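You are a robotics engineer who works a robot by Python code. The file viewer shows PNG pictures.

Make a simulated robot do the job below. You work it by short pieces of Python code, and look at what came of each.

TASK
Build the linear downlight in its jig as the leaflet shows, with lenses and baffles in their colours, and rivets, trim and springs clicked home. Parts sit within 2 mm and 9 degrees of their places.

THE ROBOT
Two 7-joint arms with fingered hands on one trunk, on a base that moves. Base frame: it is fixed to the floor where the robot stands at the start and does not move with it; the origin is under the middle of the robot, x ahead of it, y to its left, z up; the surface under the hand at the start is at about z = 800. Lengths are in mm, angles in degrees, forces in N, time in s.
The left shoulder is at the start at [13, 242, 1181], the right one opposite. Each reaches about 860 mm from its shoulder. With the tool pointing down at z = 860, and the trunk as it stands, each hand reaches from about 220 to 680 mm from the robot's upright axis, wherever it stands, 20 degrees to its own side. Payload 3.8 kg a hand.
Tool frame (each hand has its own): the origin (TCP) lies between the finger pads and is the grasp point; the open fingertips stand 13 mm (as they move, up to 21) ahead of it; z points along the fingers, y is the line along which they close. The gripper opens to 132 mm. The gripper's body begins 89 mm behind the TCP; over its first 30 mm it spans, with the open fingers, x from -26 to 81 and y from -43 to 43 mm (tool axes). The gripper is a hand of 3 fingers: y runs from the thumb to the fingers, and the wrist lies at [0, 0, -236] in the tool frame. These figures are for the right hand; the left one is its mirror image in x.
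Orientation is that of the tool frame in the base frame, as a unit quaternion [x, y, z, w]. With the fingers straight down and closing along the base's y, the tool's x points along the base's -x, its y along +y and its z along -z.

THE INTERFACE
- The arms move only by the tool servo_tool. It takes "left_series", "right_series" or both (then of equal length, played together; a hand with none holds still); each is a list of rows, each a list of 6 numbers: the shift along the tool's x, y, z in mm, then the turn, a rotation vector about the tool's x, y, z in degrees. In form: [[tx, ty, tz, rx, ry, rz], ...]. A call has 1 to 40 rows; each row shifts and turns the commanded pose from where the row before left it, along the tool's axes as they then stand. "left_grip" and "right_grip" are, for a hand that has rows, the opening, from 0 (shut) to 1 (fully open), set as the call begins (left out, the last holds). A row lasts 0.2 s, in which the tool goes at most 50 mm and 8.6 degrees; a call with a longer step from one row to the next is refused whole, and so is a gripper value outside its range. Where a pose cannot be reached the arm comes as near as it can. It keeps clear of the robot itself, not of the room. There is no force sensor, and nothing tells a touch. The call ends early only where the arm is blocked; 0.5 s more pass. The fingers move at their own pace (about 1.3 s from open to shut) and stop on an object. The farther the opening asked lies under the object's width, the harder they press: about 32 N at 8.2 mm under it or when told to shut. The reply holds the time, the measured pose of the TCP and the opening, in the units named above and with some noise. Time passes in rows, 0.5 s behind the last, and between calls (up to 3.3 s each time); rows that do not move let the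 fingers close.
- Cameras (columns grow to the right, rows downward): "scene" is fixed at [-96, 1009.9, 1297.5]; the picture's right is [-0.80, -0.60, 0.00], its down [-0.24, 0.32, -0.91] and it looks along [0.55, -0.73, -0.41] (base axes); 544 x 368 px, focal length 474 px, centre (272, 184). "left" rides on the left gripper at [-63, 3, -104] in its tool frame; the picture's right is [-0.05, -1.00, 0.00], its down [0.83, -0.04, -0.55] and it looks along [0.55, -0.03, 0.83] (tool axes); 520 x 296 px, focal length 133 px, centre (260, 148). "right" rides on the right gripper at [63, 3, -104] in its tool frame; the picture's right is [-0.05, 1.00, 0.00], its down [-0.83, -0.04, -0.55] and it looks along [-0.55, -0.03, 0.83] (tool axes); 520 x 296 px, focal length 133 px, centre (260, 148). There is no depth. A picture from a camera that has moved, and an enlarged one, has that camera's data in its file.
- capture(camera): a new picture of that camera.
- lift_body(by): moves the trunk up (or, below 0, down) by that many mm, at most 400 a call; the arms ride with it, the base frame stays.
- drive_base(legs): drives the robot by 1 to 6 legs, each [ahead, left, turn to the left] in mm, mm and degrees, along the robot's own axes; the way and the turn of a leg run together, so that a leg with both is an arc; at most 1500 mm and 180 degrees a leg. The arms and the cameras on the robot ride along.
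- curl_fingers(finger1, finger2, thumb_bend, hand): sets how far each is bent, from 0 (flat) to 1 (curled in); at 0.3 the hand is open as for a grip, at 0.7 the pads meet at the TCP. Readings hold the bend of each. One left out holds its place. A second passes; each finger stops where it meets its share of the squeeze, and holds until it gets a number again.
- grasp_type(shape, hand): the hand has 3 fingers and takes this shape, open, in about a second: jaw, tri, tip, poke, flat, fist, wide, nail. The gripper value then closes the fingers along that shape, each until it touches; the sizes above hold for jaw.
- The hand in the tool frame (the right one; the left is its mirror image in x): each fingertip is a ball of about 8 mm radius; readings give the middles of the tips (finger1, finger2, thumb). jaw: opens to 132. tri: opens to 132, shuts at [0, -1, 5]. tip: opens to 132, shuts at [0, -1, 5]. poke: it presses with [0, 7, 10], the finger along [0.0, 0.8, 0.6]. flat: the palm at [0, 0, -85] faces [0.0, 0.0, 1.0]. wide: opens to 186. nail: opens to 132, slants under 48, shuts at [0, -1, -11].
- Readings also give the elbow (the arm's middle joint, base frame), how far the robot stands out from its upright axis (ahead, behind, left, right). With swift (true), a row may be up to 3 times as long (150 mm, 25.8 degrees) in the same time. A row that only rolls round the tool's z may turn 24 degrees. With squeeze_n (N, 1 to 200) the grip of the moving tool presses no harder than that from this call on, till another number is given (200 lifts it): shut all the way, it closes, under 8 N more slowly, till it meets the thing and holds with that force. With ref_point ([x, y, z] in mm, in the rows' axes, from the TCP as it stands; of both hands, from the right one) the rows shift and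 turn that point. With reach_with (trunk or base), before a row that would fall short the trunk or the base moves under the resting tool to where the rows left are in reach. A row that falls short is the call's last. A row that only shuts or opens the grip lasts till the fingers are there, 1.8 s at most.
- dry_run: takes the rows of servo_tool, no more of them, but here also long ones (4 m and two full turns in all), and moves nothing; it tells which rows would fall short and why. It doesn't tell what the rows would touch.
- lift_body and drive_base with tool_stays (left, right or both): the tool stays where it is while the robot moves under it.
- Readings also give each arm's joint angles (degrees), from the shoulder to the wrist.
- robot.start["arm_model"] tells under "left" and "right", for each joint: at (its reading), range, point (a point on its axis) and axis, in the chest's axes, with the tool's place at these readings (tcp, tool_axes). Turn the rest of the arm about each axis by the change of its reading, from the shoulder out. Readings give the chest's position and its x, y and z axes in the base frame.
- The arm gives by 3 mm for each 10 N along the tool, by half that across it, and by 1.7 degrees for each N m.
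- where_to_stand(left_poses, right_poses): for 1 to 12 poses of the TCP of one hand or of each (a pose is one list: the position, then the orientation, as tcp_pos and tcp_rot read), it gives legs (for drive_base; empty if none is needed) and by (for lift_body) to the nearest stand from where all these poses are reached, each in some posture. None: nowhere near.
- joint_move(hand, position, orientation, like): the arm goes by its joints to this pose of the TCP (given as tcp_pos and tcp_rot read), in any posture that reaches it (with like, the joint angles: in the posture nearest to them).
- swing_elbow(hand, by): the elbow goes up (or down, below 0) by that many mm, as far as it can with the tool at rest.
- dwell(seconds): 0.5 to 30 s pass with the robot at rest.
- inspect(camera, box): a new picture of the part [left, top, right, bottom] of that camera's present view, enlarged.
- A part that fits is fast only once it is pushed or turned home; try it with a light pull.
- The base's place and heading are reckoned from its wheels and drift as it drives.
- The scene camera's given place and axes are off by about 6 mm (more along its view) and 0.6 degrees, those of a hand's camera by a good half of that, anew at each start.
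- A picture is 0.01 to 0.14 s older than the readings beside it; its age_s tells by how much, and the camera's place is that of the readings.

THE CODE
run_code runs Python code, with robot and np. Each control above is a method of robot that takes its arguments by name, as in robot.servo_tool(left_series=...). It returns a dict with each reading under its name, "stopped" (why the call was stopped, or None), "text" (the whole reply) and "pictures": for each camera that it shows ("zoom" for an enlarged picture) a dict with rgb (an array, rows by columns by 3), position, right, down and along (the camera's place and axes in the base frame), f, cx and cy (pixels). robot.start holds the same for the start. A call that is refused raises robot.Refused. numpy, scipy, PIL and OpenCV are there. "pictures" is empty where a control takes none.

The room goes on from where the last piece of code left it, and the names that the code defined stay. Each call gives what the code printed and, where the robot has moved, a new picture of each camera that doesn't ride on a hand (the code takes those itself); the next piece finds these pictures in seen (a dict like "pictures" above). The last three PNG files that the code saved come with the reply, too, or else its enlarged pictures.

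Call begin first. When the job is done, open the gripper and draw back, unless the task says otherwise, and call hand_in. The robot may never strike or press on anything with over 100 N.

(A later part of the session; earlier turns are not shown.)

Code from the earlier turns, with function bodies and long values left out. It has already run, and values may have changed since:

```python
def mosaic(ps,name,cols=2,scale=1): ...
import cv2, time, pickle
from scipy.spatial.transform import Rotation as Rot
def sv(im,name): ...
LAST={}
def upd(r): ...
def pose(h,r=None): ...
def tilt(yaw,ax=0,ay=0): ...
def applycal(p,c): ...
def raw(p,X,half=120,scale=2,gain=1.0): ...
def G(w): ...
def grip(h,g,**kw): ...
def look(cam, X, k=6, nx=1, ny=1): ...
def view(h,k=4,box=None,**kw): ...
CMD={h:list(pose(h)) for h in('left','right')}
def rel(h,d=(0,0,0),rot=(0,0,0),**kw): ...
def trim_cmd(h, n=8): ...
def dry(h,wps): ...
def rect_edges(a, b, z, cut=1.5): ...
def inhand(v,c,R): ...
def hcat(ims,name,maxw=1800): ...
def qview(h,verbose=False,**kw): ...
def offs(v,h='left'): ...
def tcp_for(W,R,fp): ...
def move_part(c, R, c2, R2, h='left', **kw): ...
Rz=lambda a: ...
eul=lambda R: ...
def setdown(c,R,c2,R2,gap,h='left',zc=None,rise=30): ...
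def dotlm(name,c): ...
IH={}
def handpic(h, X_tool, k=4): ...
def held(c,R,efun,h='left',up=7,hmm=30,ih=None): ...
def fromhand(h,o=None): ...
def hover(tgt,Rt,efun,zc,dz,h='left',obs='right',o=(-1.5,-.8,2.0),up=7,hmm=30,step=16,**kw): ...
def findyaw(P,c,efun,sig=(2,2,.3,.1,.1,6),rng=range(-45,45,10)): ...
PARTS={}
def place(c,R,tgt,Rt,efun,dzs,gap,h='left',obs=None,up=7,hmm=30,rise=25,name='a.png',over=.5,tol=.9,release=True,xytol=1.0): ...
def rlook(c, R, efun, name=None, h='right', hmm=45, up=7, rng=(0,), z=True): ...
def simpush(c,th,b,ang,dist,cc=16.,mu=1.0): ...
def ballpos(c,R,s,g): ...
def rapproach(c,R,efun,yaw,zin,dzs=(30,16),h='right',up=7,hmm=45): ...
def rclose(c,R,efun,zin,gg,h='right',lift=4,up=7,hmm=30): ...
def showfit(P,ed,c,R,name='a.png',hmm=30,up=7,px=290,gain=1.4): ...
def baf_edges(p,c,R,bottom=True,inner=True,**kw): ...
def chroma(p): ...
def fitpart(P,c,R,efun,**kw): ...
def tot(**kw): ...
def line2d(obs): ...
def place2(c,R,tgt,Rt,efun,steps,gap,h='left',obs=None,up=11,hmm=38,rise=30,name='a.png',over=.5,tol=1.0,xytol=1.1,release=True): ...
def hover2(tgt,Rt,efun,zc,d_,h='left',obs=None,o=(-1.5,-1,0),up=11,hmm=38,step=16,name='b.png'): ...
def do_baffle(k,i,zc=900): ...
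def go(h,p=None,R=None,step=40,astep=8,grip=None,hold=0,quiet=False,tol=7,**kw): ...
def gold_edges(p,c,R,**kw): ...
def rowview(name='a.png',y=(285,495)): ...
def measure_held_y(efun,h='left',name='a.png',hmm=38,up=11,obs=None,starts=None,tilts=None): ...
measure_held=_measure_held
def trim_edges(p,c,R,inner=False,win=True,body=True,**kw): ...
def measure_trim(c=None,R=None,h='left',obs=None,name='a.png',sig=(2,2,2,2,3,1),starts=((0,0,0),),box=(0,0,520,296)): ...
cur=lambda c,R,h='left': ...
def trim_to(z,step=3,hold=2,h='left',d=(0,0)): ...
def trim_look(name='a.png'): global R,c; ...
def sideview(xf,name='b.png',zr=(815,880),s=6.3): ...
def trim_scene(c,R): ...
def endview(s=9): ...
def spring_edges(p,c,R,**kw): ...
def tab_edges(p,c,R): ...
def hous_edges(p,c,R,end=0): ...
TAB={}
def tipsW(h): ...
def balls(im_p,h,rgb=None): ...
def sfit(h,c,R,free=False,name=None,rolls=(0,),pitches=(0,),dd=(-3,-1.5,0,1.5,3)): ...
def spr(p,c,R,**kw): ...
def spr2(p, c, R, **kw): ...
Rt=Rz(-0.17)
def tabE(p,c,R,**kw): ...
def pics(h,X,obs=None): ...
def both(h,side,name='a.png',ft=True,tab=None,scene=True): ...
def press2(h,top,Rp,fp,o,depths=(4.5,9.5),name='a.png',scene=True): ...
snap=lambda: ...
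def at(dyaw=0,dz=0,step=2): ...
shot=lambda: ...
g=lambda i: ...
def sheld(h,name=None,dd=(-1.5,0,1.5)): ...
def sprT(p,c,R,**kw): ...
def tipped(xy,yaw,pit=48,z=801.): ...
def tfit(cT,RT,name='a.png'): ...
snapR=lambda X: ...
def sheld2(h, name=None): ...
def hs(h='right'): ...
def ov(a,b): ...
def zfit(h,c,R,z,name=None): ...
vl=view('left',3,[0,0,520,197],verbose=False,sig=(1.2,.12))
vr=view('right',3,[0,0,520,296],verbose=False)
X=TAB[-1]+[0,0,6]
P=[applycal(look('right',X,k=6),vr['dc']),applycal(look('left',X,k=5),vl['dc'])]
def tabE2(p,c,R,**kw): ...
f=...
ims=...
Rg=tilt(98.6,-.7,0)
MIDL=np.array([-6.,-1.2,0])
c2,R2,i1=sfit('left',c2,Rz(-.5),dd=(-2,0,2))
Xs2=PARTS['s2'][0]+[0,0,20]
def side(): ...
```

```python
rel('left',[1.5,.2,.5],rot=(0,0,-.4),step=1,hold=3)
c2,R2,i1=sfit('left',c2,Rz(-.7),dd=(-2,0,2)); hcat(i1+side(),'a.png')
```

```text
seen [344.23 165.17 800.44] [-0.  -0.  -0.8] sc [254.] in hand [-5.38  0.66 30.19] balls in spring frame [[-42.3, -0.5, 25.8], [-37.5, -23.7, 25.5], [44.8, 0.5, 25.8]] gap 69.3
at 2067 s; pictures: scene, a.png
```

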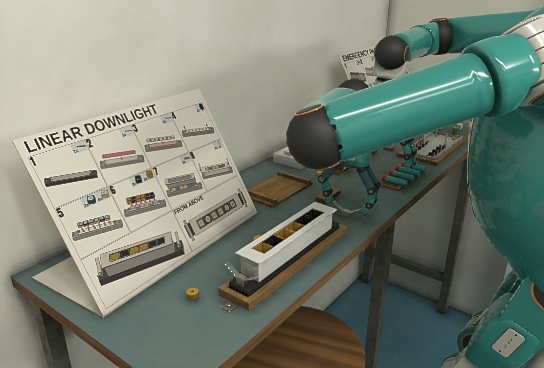

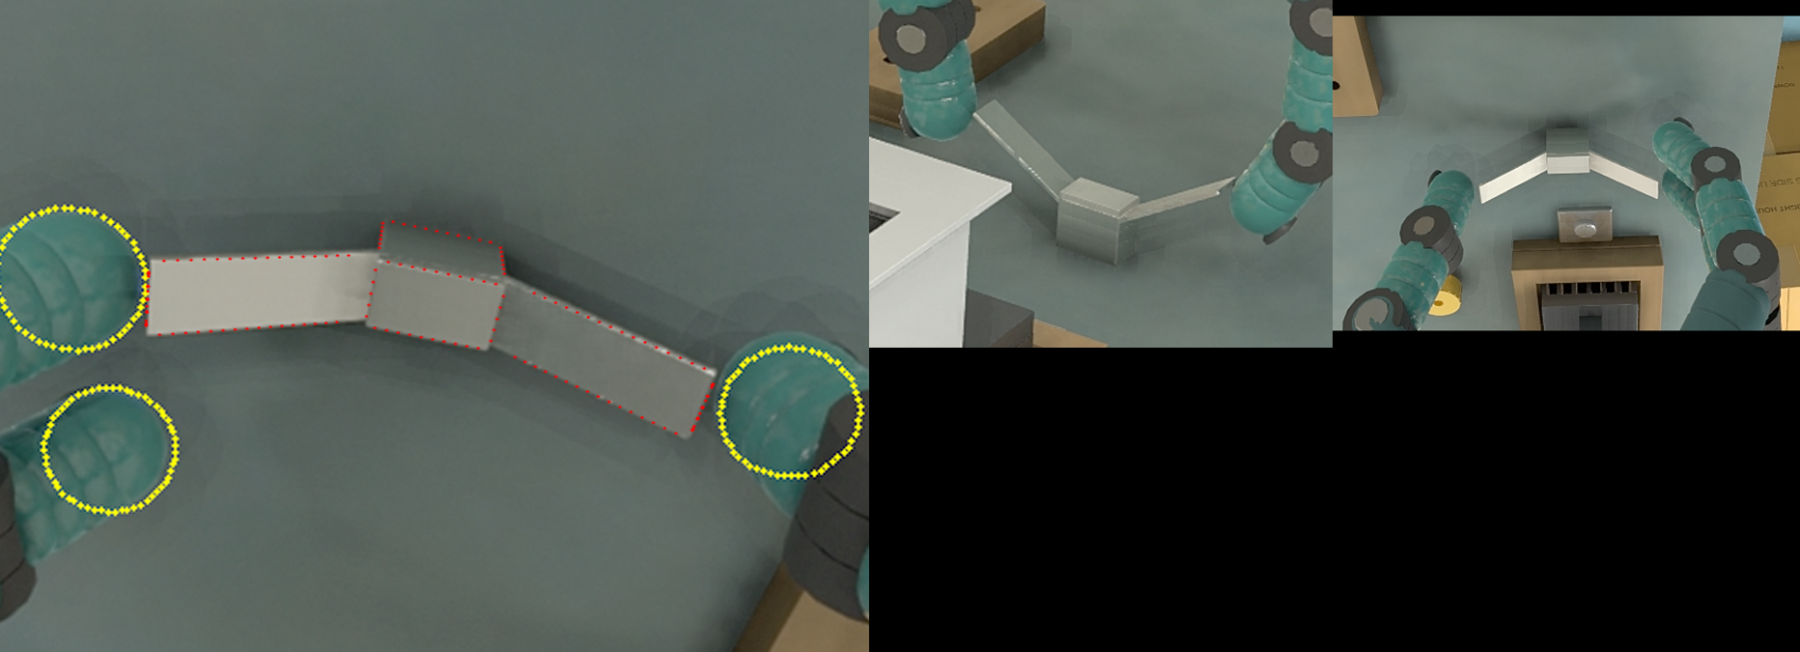

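```python
ims=[]
for w in (66.3,62):
    grip('left',G(w),squeeze_n=5); r=rel('left',hold=4); print(w,r['left_finger_gap'],r['left_fingertips'])
    c2,R2,i1=sheld('left',dd=(0,1.5)); ims.append(np.hstack([i1[0],cv2.resize(side()[0],(800,600))]))
    if abs(eul(R2)[1])>6: break
mosaic(ims,'a.png',cols=1)
```

```text
66.3 66.2 [[-11.8, 41.7, 4.5], [11.3, 40.9, 5.6], [0.4, -41.9, 4.2]]
held [344.79 165.06 801.7 ] [-3.3 -1.7  0.5] sc [264.] in hand [-5.19  0.13 28.92] [[-11.8, 41.7, 4.5], [11.3, 40.9, 5.6], [0.4, -41.9, 4.2]]
62 62.0 [[-12.1, 41.2, 4.8], [11.2, 37.1, 4.1], [0.3, -40.7, 3.5]]
held [343.22 166.99 804.65] [ 0.2  2.1 -1.9] sc [295.] in hand [-7.33  1.45 25.99] [[-12.1, 41.2, 4.8], [11.2, 37.1, 4.1], [0.3, -40.7, 3.5]]
at 2072 s; pictures: scene, a.png
```

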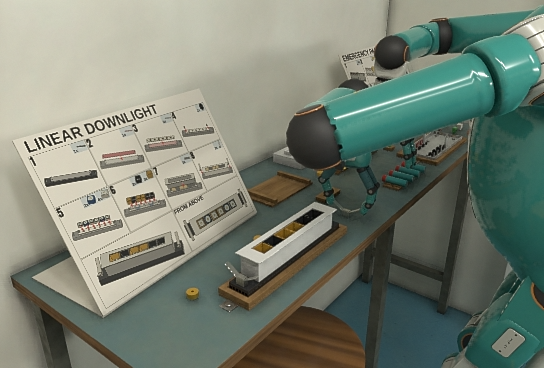

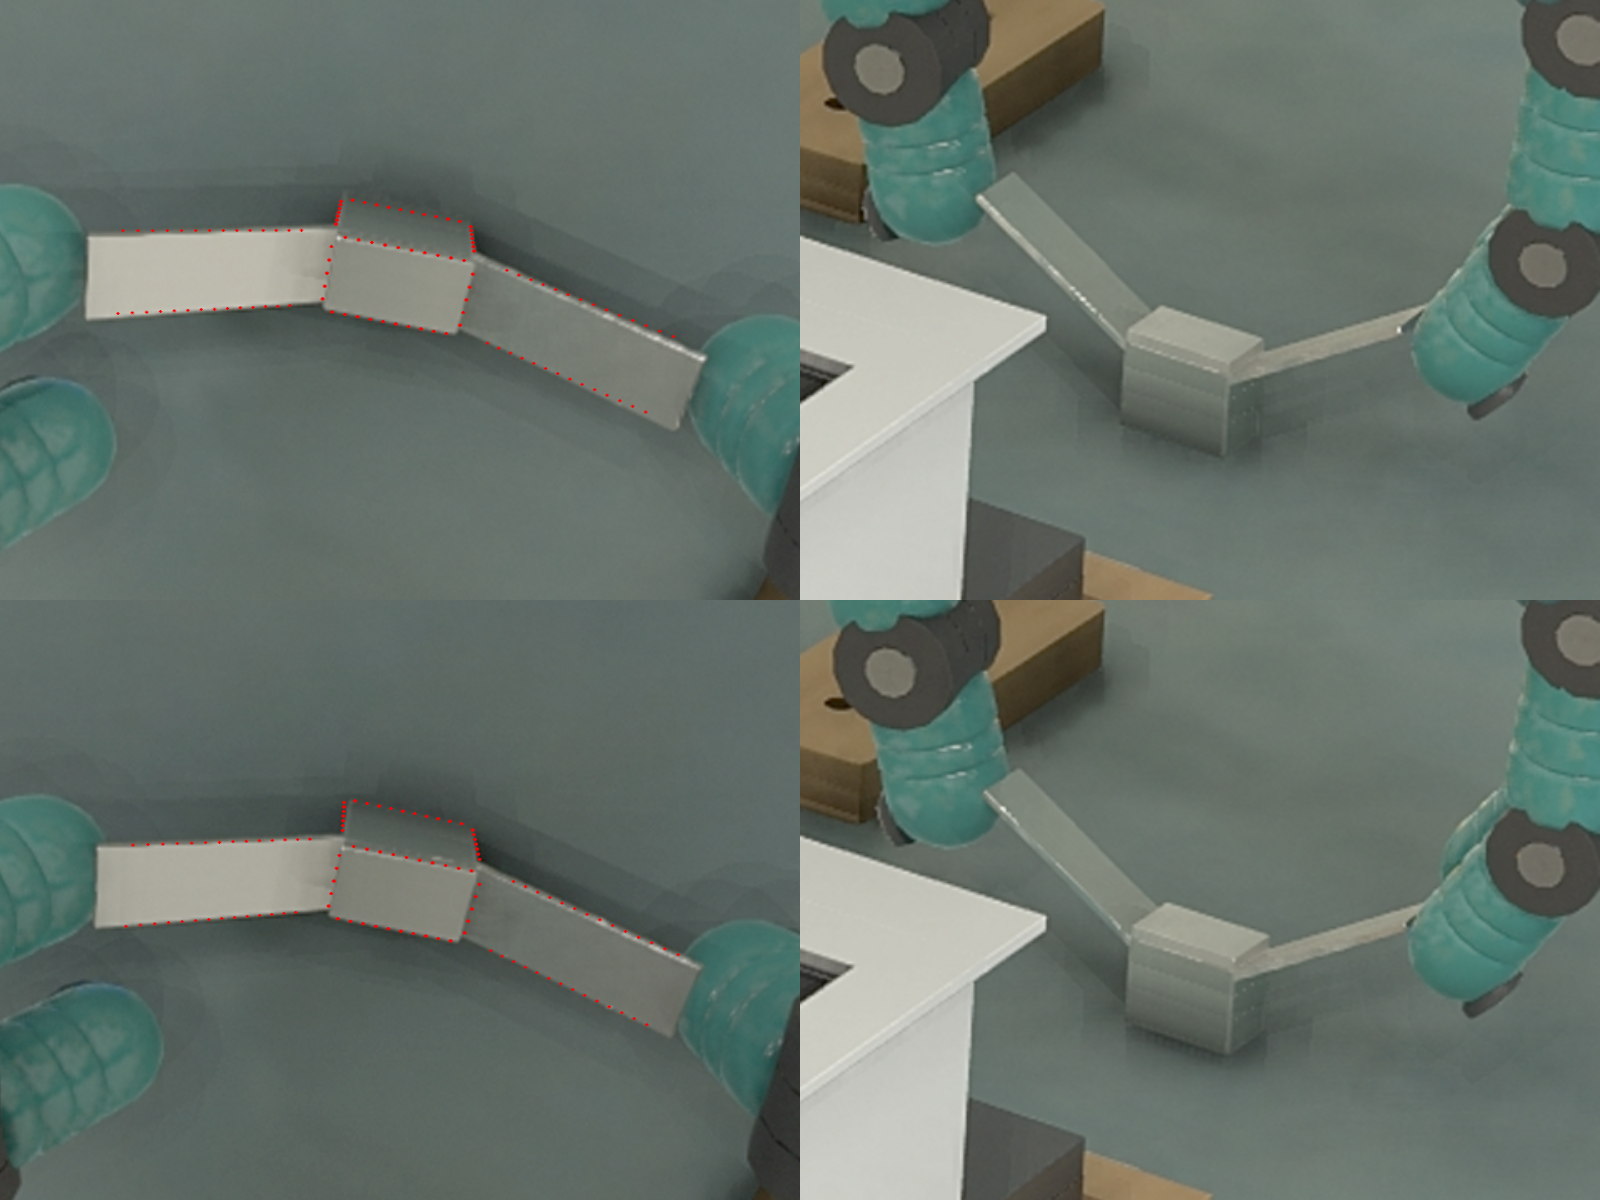

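```python
IH['left']=(np.array([-5.5,1.2,29.4]),CMD['left'][1].inv()*Rz(-.7))
rel('left',[0,0,6],step=1.5,hold=3)
c2,R2,v,ims=measure_held(spr2,h='left',obs='right',hmm=45,up=14,name=None); I0=hs('left')
for d in ([0,10,3],[0,-10,0],[-5,0,0],[5,0,0]): rel('left',d,step=4,hold=1,quiet=True)
upd(robot.dwell(seconds=10)); I1=hs('left')
c2,R2,v,ims=measure_held(spr2,h='left',obs='right',hmm=45,up=14,name='a.png'); print(LAST['left_fingertips'])
hcat([I1,ov(I0,I1)],'b.png')
```

```text
part [344.45 165.54 807.29] [-0.6  0.1 -0.6] sc [ 76. 153. 163.] in hand [-5.13  1.11 30.  ] [1.1 0.5 8.8] off [0.9 0.7 0.6] 0
part [345.42 166.05 811.03] [ 0.6 -0.1 -0.5] sc [ 70. 198. 142.] in hand [-6.47  1.06 27.98] [ 1.2 -1.   8.6] off [ 1.9 -0.  -0.6] 0
[[-12.1, 41.2, 4.8], [11.2, 37.1, 4.1], [0.3, -40.7, 3.5]]
at 2090 s; pictures: scene, a.png, b.png
```

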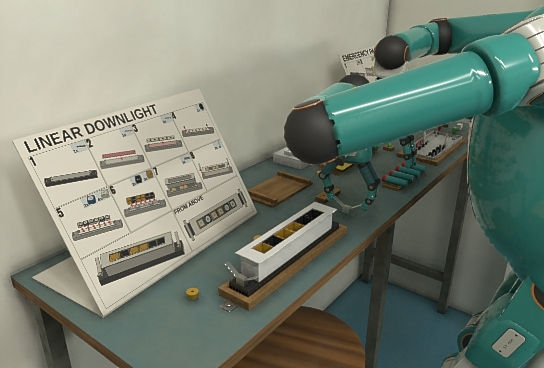

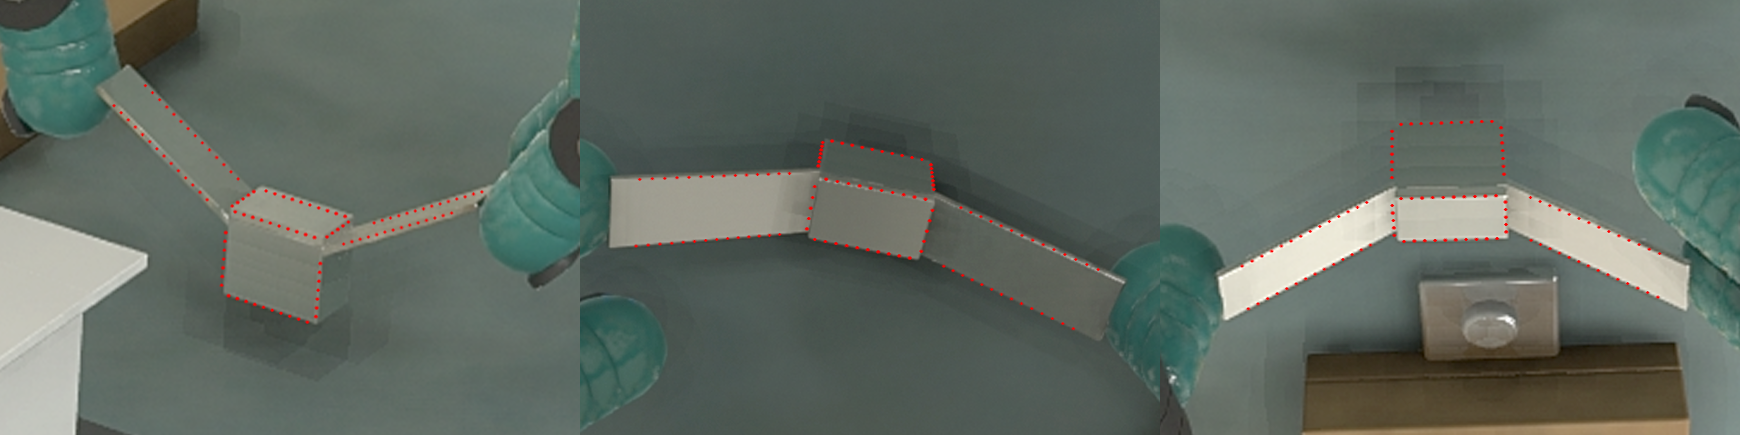

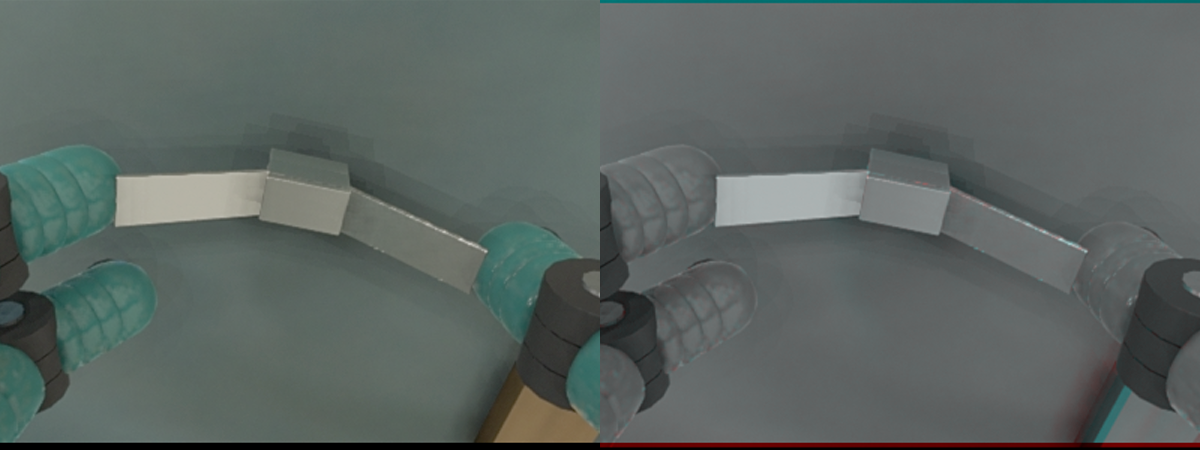

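```python
IH['left']=(np.array([-5.8,1.1,29.0]),IH['left'][1]); c,R=fromhand('left')
move_part(c,R,np.r_[c[:2],848],Rt,step=4,astep=1,hold=1,quiet=True); c,R=fromhand('left')
move_part(c,R,[338.5,249,848],Rt,step=5,astep=1,hold=2,quiet=True)
go('right',(342,70,890),tilt(90),step=10,hold=2,quiet=True)
def both2(name='a.png',ft=True,useleft=True):
    h='left'; t0=TAB[-1]
    v=view(h,3,[0,0,520,197],verbose=False,sig=(1.2,.12)); vr=view('right',3,[0,0,520,296],verbose=False); T,Rh=v['tcpm']; c=T+Rh.apply(IH[h][0]); R=Rh*IH[h][1]
    X=(c+[0,0,12]+t0)/2+[0,0,3]
    P=[applycal(look('right',X,k=6),vr['dc']),applycal(look(h,X,k=4),v['dc'])]
    def sprV(p,c,R,**kw):
        E=spr2(p,c,R); o=np.array(p['position'])
        if o[1]<260: return E
        out=[]   # drop what the flange hides from a camera above the trim
        for a,b in E:
            S=np.array([np.array(a)+(np.array(b)-np.array(a))*u for u in np.linspace(0,1,9)]); W=c+R.apply(S)
            Q=W+(o-W)*((869.4-W[:,2])/(o[2]-W[:,2]))[:,None]; vis=(W[:,2]>869)|(Q[:,1]<266)|(np.abs(Q[:,0]-339.5)>27.3)
            for i in range(8):
                if vis[i] and vis[i+1]: out.append((S[i],S[i+1]))
        return out
    c,R,ed,sc=max((fitpart(P,c+np.array(s,float),R,sprV,ds=.8,sig=(2,2,2,2,2,3)) for s in ((0,0,0),(0,0,1.2),(0,0,-1.2),(1,0,0),(-1,0,0),(0,1,0),(0,-1,0))),key=lambda f:sum(f[3]))
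    IH[h]=inhand(v,c,R); t=t0
    if ft:
        ft_=fitpart(P[:1],t0,Rt,tabE,sig=(1,1,.1,.02,.02,.05),ds=.4,wins=((.8,.5),(.5,.4))); t=ft_[0]; ed[0]=ed[0]+[(R.inv().apply(t+Rt.apply(a)-c),R.inv().apply(t+Rt.apply(b)-c)) for a,b in ft_[2][0]]
    print('spring',c.round(2),eul(R).round(1),'sc',np.round(sc),'| tab',t.round(2),'| d',(c-t).round(2),'| in hand',IH[h][0].round(2),'off',offs(v,h)[:3].round(1),v['nlm'],vr['nlm'],LAST[h+'_fingertips'])
    return c,R,t,showfit(P,ed,c,R,name,hmm=40,up=5,px=420,gain=1.8)
c,R,t,ims=both2()
sv(raw(look('scene',[340,252,860]),np.array([340,252,860]),150,2.5,1.5),'b.png')
```

```text
spring [339.61 249.83 848.04] [ 0.8  0.3 -0.6] sc [241. 197.] | tab [339.74 252.54 826.41] | d [-0.12 -2.71 21.63] | in hand [-6.06  1.08 29.61] off [1.2 0.6 0.7] 1 3 [[-12.1, 41.2, 4.8], [11.2, 37.1, 4.1], [0.3, -40.7, 3.5]]
at 2100 s; pictures: scene, a.png, b.png
```

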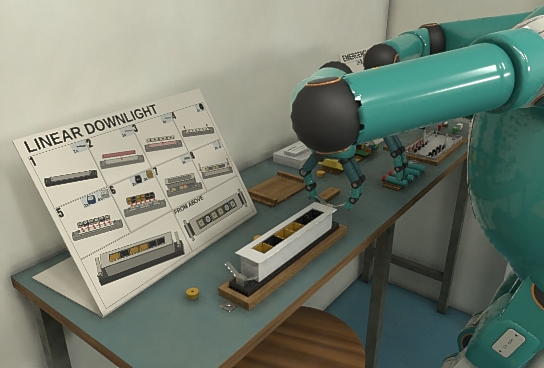

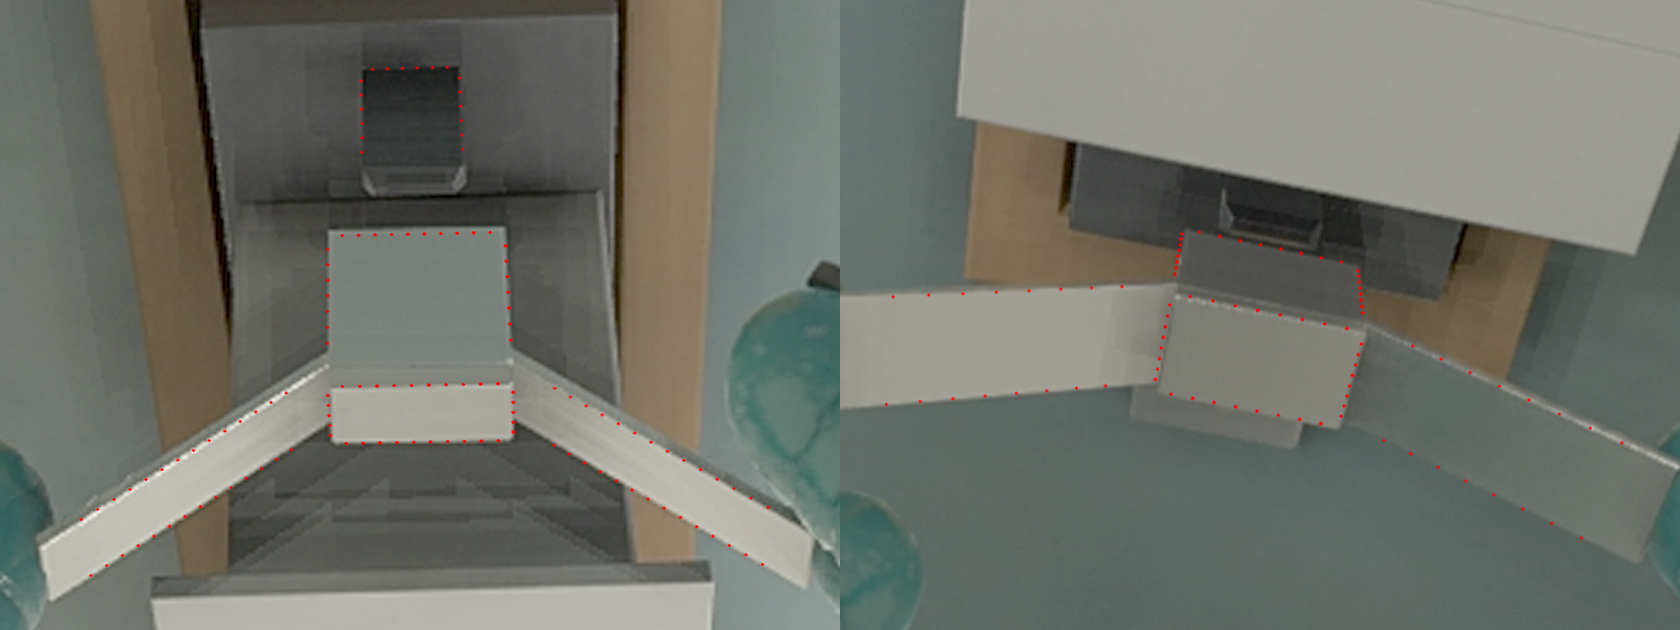

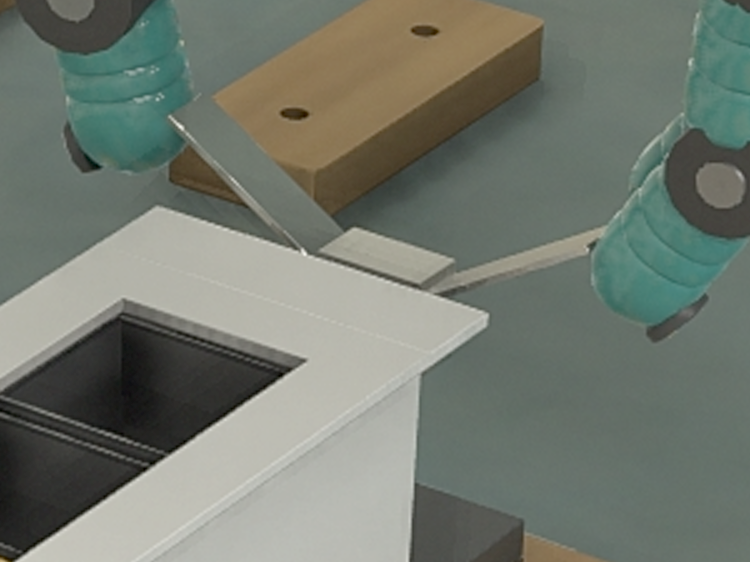

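```python
TAB[-1]=np.array([339.74,252.55,826.45])
move_part(c,R,TAB[-1]+[0,0,17.5],Rt*Rot.from_euler('xyz',[.3,0,-.1],degrees=True),step=2,astep=1,hold=3,quiet=True)
c,R,t,i1=both2(None); d=c-t
rel('left',[-d[0]*.7,-d[1]*.7,15-d[2]],step=1,hold=3,quiet=True)
c,R,t,i2=both2()
```

```text
spring [339.6  251.96 843.61] [-0.2 -0.   0.2] sc [224. 167.] | tab [339.76 252.7  826.36] | d [-0.16 -0.74 17.25] | in hand [-5.9   1.06 29.62] off [1.  0.1 0.3] 1 3 [[-12.1, 41.2, 4.8], [11.2, 37.1, 4.1], [0.3, -40.7, 3.5]]
spring [340.31 252.63 841.56] [-0.   0.1  0.2] sc [224. 142.] | tab [339.78 252.71 826.37] | d [ 0.54 -0.08 15.19] | in hand [-6.05  1.17 29.65] off [1.7 0.1 0.5] 1 3 [[-12.1, 41.2, 4.8], [11.2, 37.1, 4.1], [0.3, -40.7, 3.5]]
at 2104 s; pictures: scene, a.png
```

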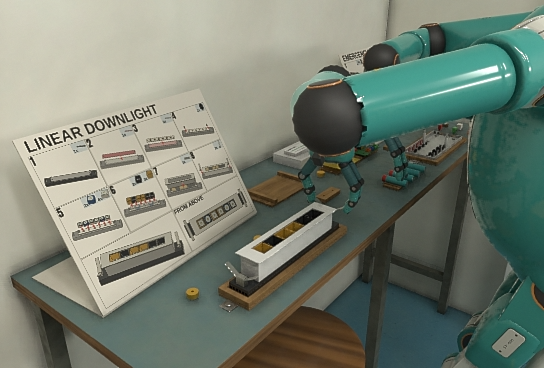

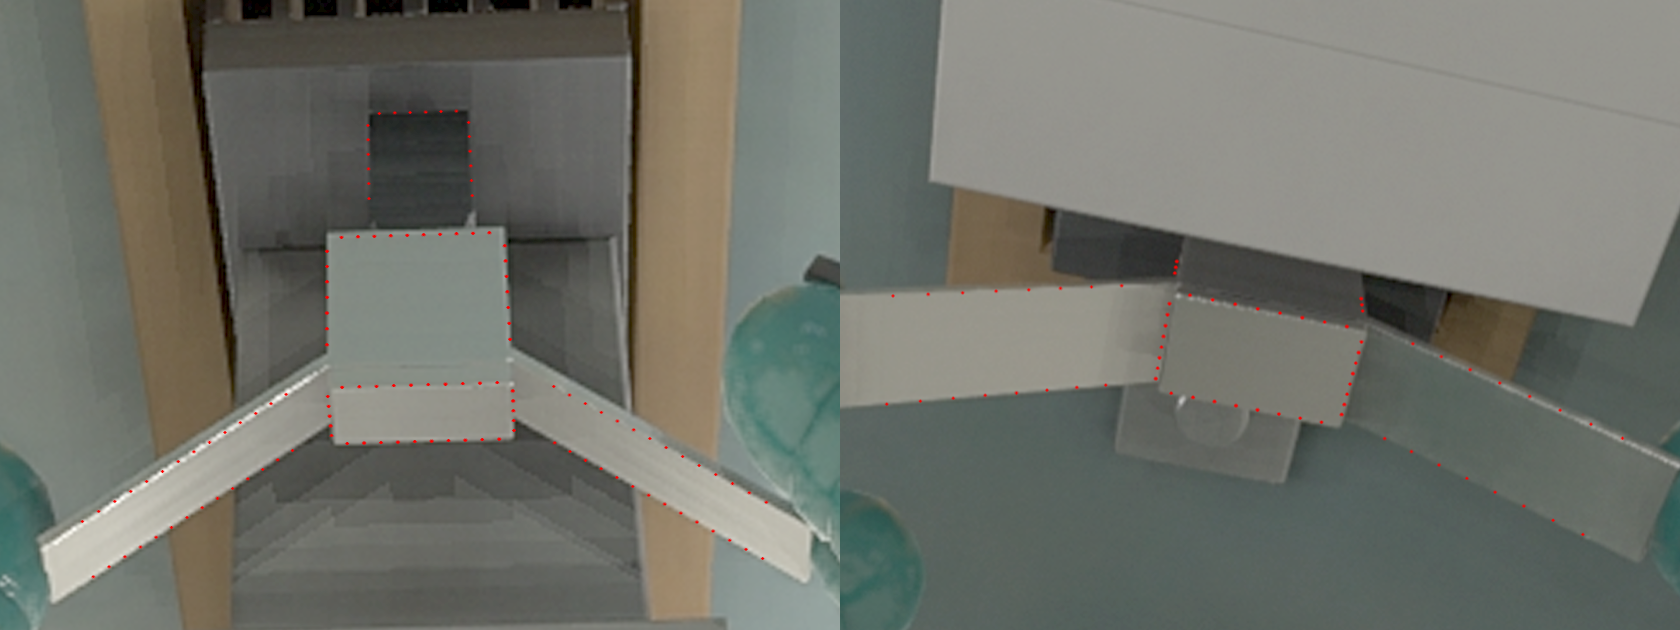

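```python
rel('left',[-.25,.1,-1],step=1,hold=0,quiet=True); rel('left',[0,0,-4.5],step=1,hold=2,quiet=True)
c,R,t,i1=both2(ft=False)
```

```text
spring [338.64 252.1  838.08] [-0.2  3.2  0.2] sc [216. 157.] | tab [339.74 252.55 826.45] | d [-1.1  -0.45 11.63] | in hand [-6.2   3.37 27.56] off [ 2.5 -0.4  0.4] 1 2 [[-12.0, 40.7, 4.2], [12.3, 38.4, 5.5], [0.3, -40.7, 3.5]]
at 2107 s; pictures: scene, a.png
```

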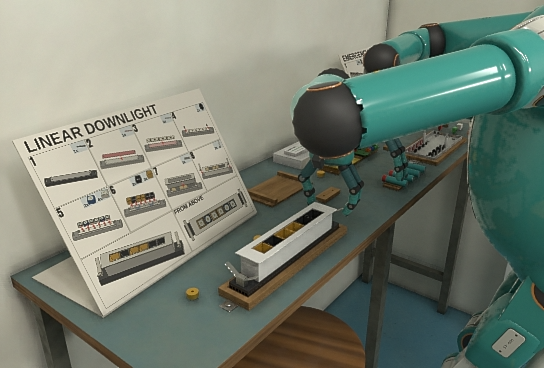

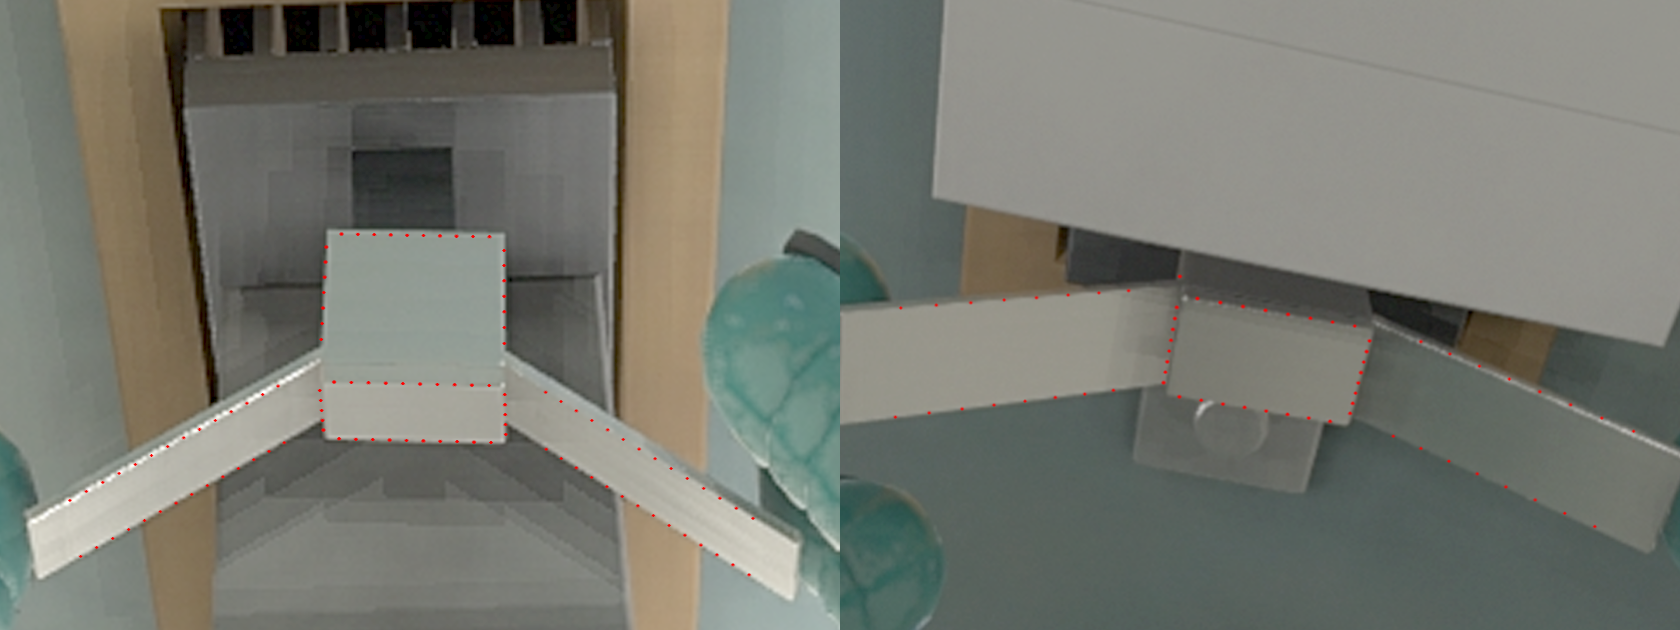

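```python
move_part(c,R,TAB[-1]+[0,.2,12.8],Rt*Rot.from_euler('y',.5,degrees=True),step=.7,astep=.8,hold=3,quiet=True)
c,R,t,i1=both2(ft=True)
```

```text
spring [338.77 252.86 840.11] [-0.2  0.7  0.2] sc [213. 154.] | tab [339.76 252.66 826.37] | d [-0.98  0.21 13.74] | in hand [-6.26  3.53 27.58] off [ 1.8 -0.2  1.4] 1 3 [[-12.0, 40.7, 4.2], [12.3, 38.4, 5.5], [0.3, -40.7, 3.5]]
at 2110 s; pictures: scene, a.png
```

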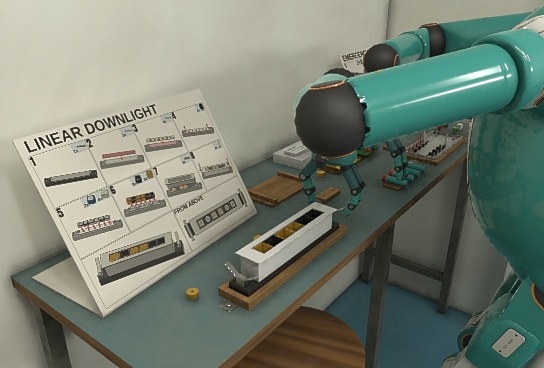

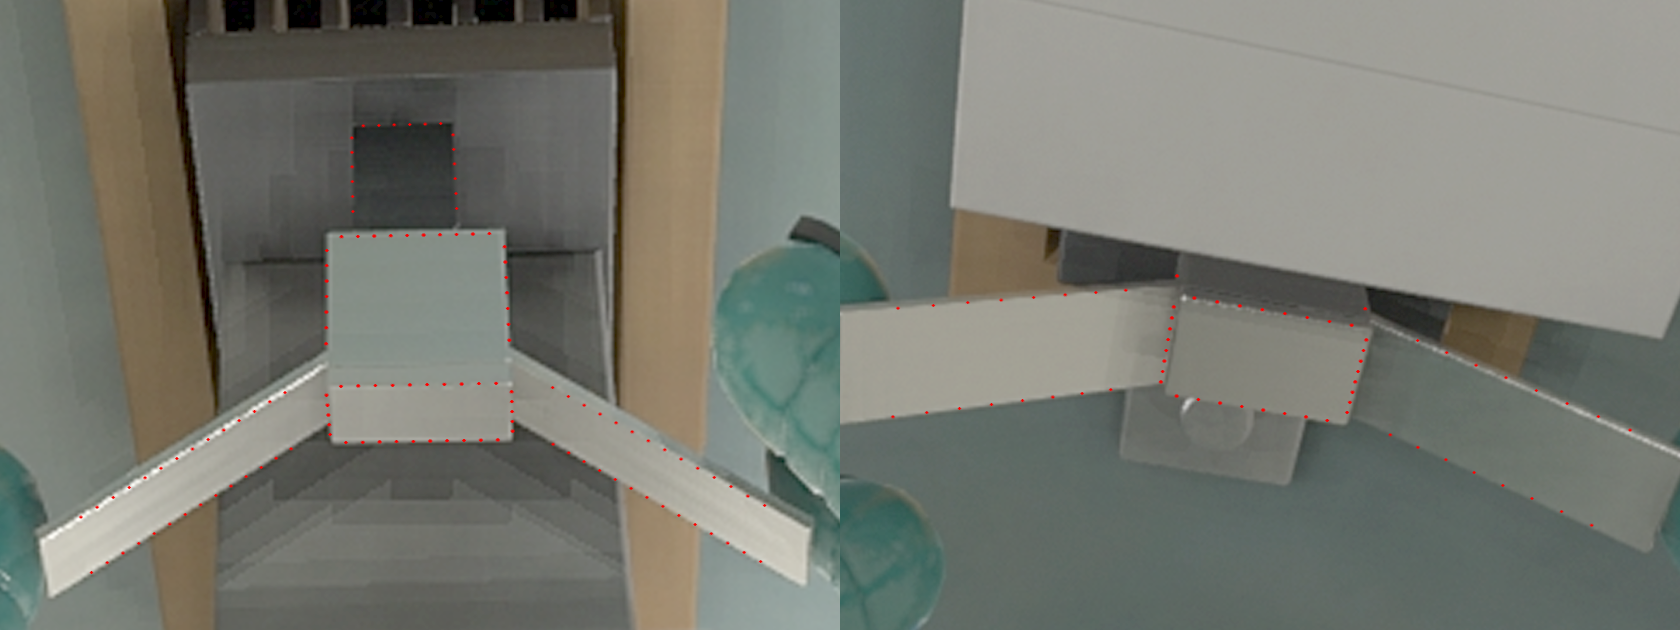

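```python
TAB[-1]=np.array([339.76,252.68,826.4])
def creep(n,zmin,dz=1.0):
    global c,R,t,i1
    for k in range(n):
        d=c-TAB[-1]; good=abs(d[0])<.45 and abs(d[1])<.4
        z=-dz if (good or d[2]>14.2) else 0
        rel('left',[-np.clip(d[0]*.8,-1,1),-np.clip(d[1]*.8,-1,1),z],step=1.5,hold=2,quiet=True)
        c,R,t,i1=both2(None,ft=False)
        if (c-TAB[-1])[2]<zmin or abs(eul(R)[1])>3 or abs(eul(R)[0])>3: break
creep(7,10); hcat(i1,'a.png')
```

```text
spring [338.79 252.92 840.13] [-0.1  0.7  0.2] sc [214. 154.] | tab [339.76 252.68 826.4 ] | d [-0.97  0.24 13.73] | in hand [-6.3   3.49 27.56] off [ 1.  -0.   1.4] 1 3 [[-12.0, 40.7, 4.2], [12.3, 38.4, 5.5], [0.3, -40.7, 3.5]]
spring [340.08 252.36 839.72] [0.3 0.7 0.1] sc [217. 157.] | tab [339.76 252.68 826.4 ] | d [ 0.32 -0.32 13.32] | in hand [-6.4   3.39 27.53] off [ 1.4 -0.5  1. ] 1 3 [[-12.0, 40.7, 4.2], [12.3, 38.4, 5.5], [0.3, -40.7, 3.5]]
spring [340.07 252.41 838.67] [0.5 0.7 0.1] sc [226. 150.] | tab [339.76 252.68 826.4 ] | d [ 0.31 -0.27 12.27] | in hand [-6.41  3.39 27.53] off [ 1.6 -0.7  1. ] 1 2 [[-12.0, 40.7, 4.2], [12.3, 38.4, 5.5], [0.3, -40.7, 3.5]]
spring [340.06 252.3  837.62] [0.  0.7 0.1] sc [222. 152.] | tab [339.76 252.68 826.4 ] | d [ 0.3  -0.38 11.22] | in hand [-6.36  3.41 27.53] off [ 1.9 -1.   0.9] 1 2 [[-12.0, 40.7, 4.2], [12.3, 38.4, 5.5], [0.3, -40.7, 3.5]]
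spring [339.31 252.93 836.1 ] [-1.1  0.6  0.1] sc [229. 112.] | tab [339.76 252.68 826.4 ] | d [-0.45  0.25  9.7 ] | in hand [-5.67  3.39 27.49] off [ 1.2 -0.   0.3] 1 2 [[-12.0, 40.7, 4.2], [12.3, 38.4, 5.5], [0.3, -40.7, 3.5]]
at 2119 s; pictures: scene, a.png
```

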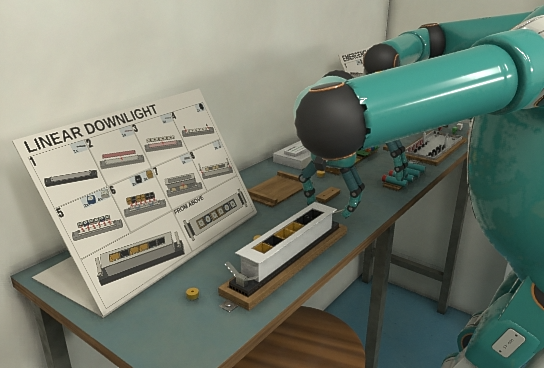

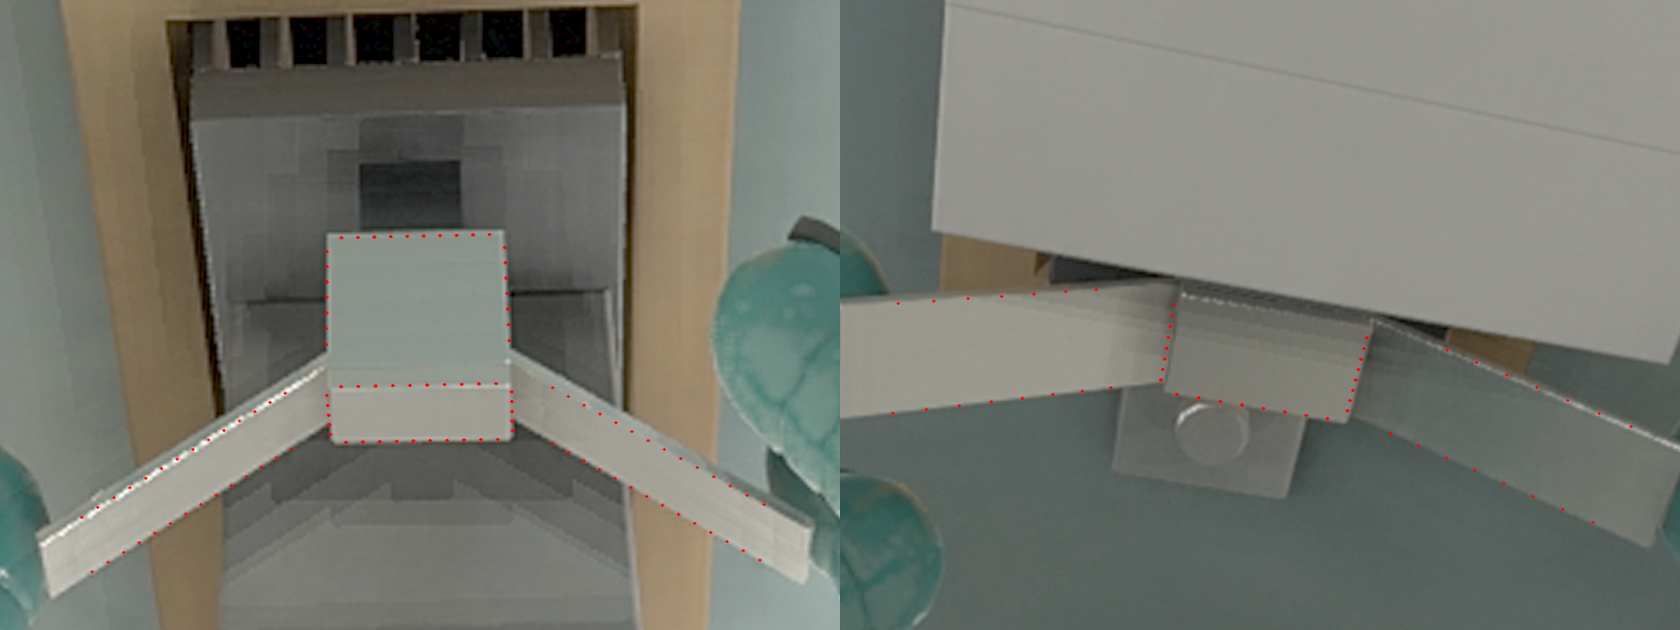

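```python
for k in range(3):
    d=c-TAB[-1]; rel('left',[-d[0]*.6,-d[1]*.6,-min(3.2,d[2]-.3)],step=1,hold=2,quiet=True)
    c,R,t,i1=both2(None,ft=False)
    if abs(eul(R)[1])>4 or abs(eul(R)[0])>5: break
hcat(i1,'a.png')
```

```text
spring [339.31 252.81 833.19] [-1.2  0.7  0.1] sc [232. 104.] | tab [339.76 252.68 826.4 ] | d [-0.45  0.13  6.79] | in hand [-5.7   3.45 27.44] off [1.  0.  0.6] 1 2 [[-12.0, 40.7, 4.2], [12.3, 38.4, 5.5], [0.3, -40.7, 3.5]]
spring [339.31 252.71 830.18] [0.4 1.7 0. ] sc [237.  93.] | tab [339.76 252.68 826.4 ] | d [-0.45  0.03  3.78] | in hand [-6.36  4.1  26.81] off [ 1.5 -0.6  0.2] 1 2 [[-12.0, 40.7, 4.2], [12.3, 38.4, 5.5], [0.1, -38.8, 3.7]]
spring [339.28 252.94 828.34] [0.5 1.8 0.1] sc [228.  86.] | tab [339.76 252.68 826.4 ] | d [-0.48  0.26  1.94] | in hand [-6.51  4.29 26.63] off [ 1.5 -0.4  1.3] 1 2 [[-12.0, 40.7, 4.2], [12.3, 38.4, 5.5], [0.1, -38.8, 3.7]]
at 2125 s; pictures: scene, a.png
```

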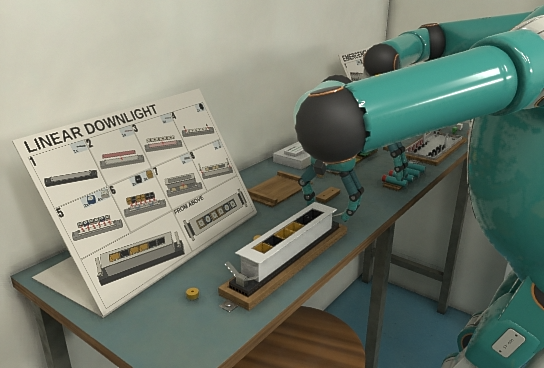

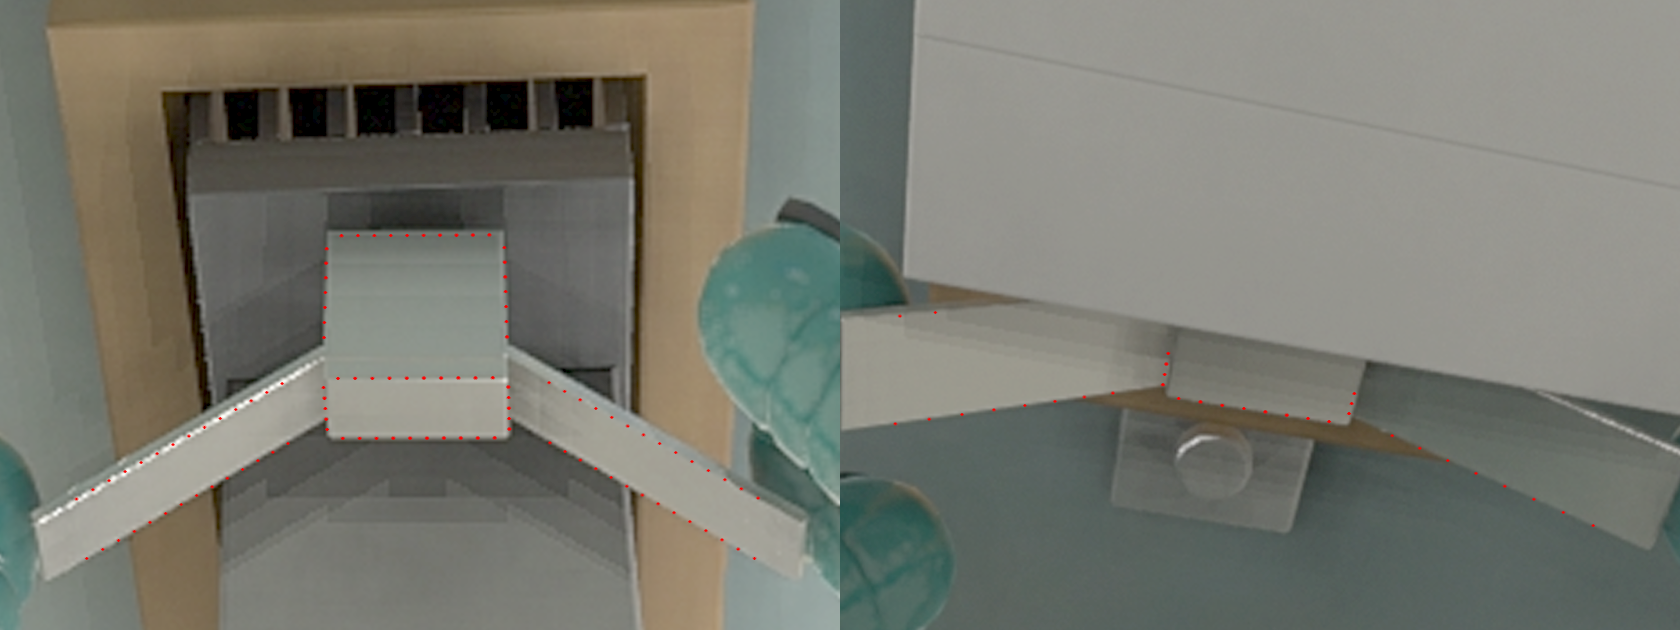

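```python
rel('left',[0,0,-1],step=1,hold=1,quiet=True)
grip('left',G(80),squeeze_n=200); rel('left',hold=4,quiet=True); rel('left',[0,-4,0],step=2,quiet=True); rel('left',[0,-10,55],step=4,hold=2,quiet=True)
def meas2(name='a.png'):
    v=view('left',3,[0,0,520,197],verbose=False,sig=(1.2,.12)); vr=view('right',3,[0,0,520,296],verbose=False); X=TAB[-1]+[0,0,14]
    P=[applycal(look('right',X,k=6),vr['dc']),applycal(look('left',X,k=4),v['dc'])]
    c,R,ed,sc=max((fitpart(P,TAB[-1]+np.array(s,float),Rt,spr,ds=.7,sig=(2,2,2,2,2,3)) for s in ((0,0,0),(0,0,1.2),(0,0,2.4),(1,0,0),(-1,0,0),(0,1,0),(0,-1,0))),key=lambda f:sum(f[3]))
    print('spring',c.round(2),eul(R).round(1),np.round(sc),'d',(c-TAB[-1]).round(2),'off',offs(v,'left')[:3].round(1))
    return c,R,v,showfit(P,ed,c,R,name,hmm=42,up=12,px=420,gain=1.8)
c,R,v,ims=meas2()
```

```text
spring [339.53 253.12 826.65] [ 0.7 -0.   0.1] [244. 275.] d [-0.23  0.44  0.25] off [1.2 0.  0.6]
at 2133 s; pictures: scene, a.png
```

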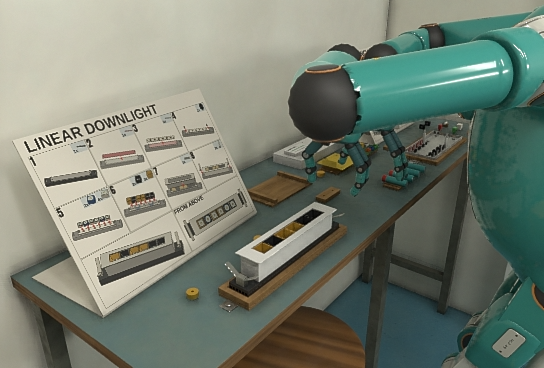

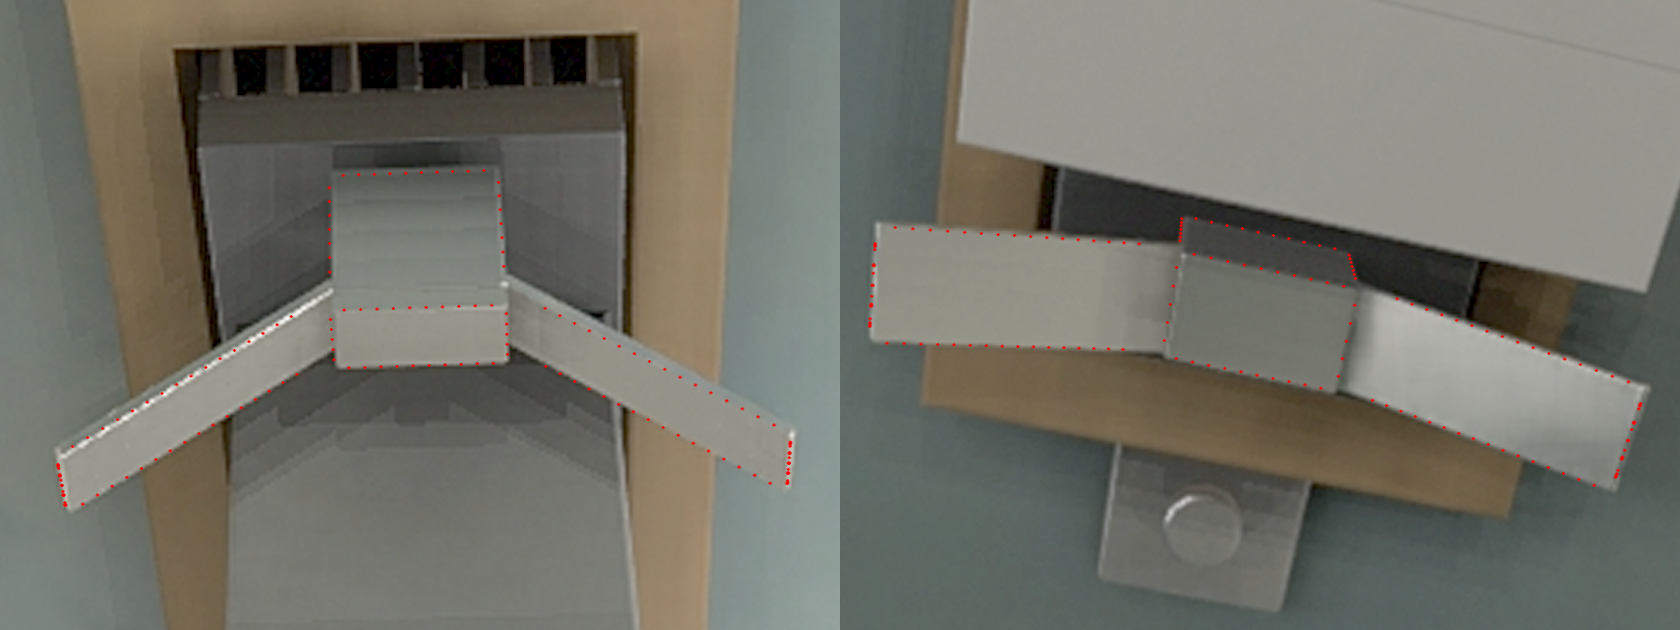

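```python
S2p=(c.copy(),R)
rel('left',[0,0,15],step=8,quiet=True); grip('left',1.0); rel('left',hold=4,quiet=True)
Rp=Rot.from_rotvec([6,0,0],degrees=True)*tilt(90,17,0); fp1=np.array(LAST['left_fingertips'][0]); print(fp1)
top=np.array([339.6,252.6,841.0]); W=top+[0,0,8]; o=np.array([1.2,0,.6])
print(dry('left',[(tcp_for(W+[0,-4,50],Rp,fp1),Rp),(tcp_for(W+[0,0,-14],Rp,fp1),Rp)]), tcp_for(W+[0,-4,50],Rp,fp1), CMD['left'][0])
go('left',tcp_for(W+[0,-4,50],Rp,fp1)-o,Rp,step=10,astep=3,hold=2)
go('left',tcp_for(W+[0,-1.5,14],Rp,fp1)-o,Rp,step=6,hold=3)
v=qview('left'); o=offs(v,'left'); print(o, [ (v['tcpm'][0]+v['tcpm'][1].apply(t_)).round(1) for t_ in LAST['left_fingertips']])
hcat([raw(look('scene',top+[0,0,25]),top+[0,0,25],150,2,1.5),raw(look('right',top+[0,0,15],k=5),top+[0,0,15],200,1.5,1.6)],'a.png')
```

```text
[-12.5  73.1   5.4]
every row is in reach [407.93 233.39 924.08] [342.31 234.23 922.89]
[ 1.34 -0.78  0.91 -0.14  0.36  0.  ] [array([337.8, 250.2, 864.4]), array([338.6, 225.8, 860.7]), array([480.7, 233.7, 905. ])]
at 2141 s; pictures: scene, a.png
```

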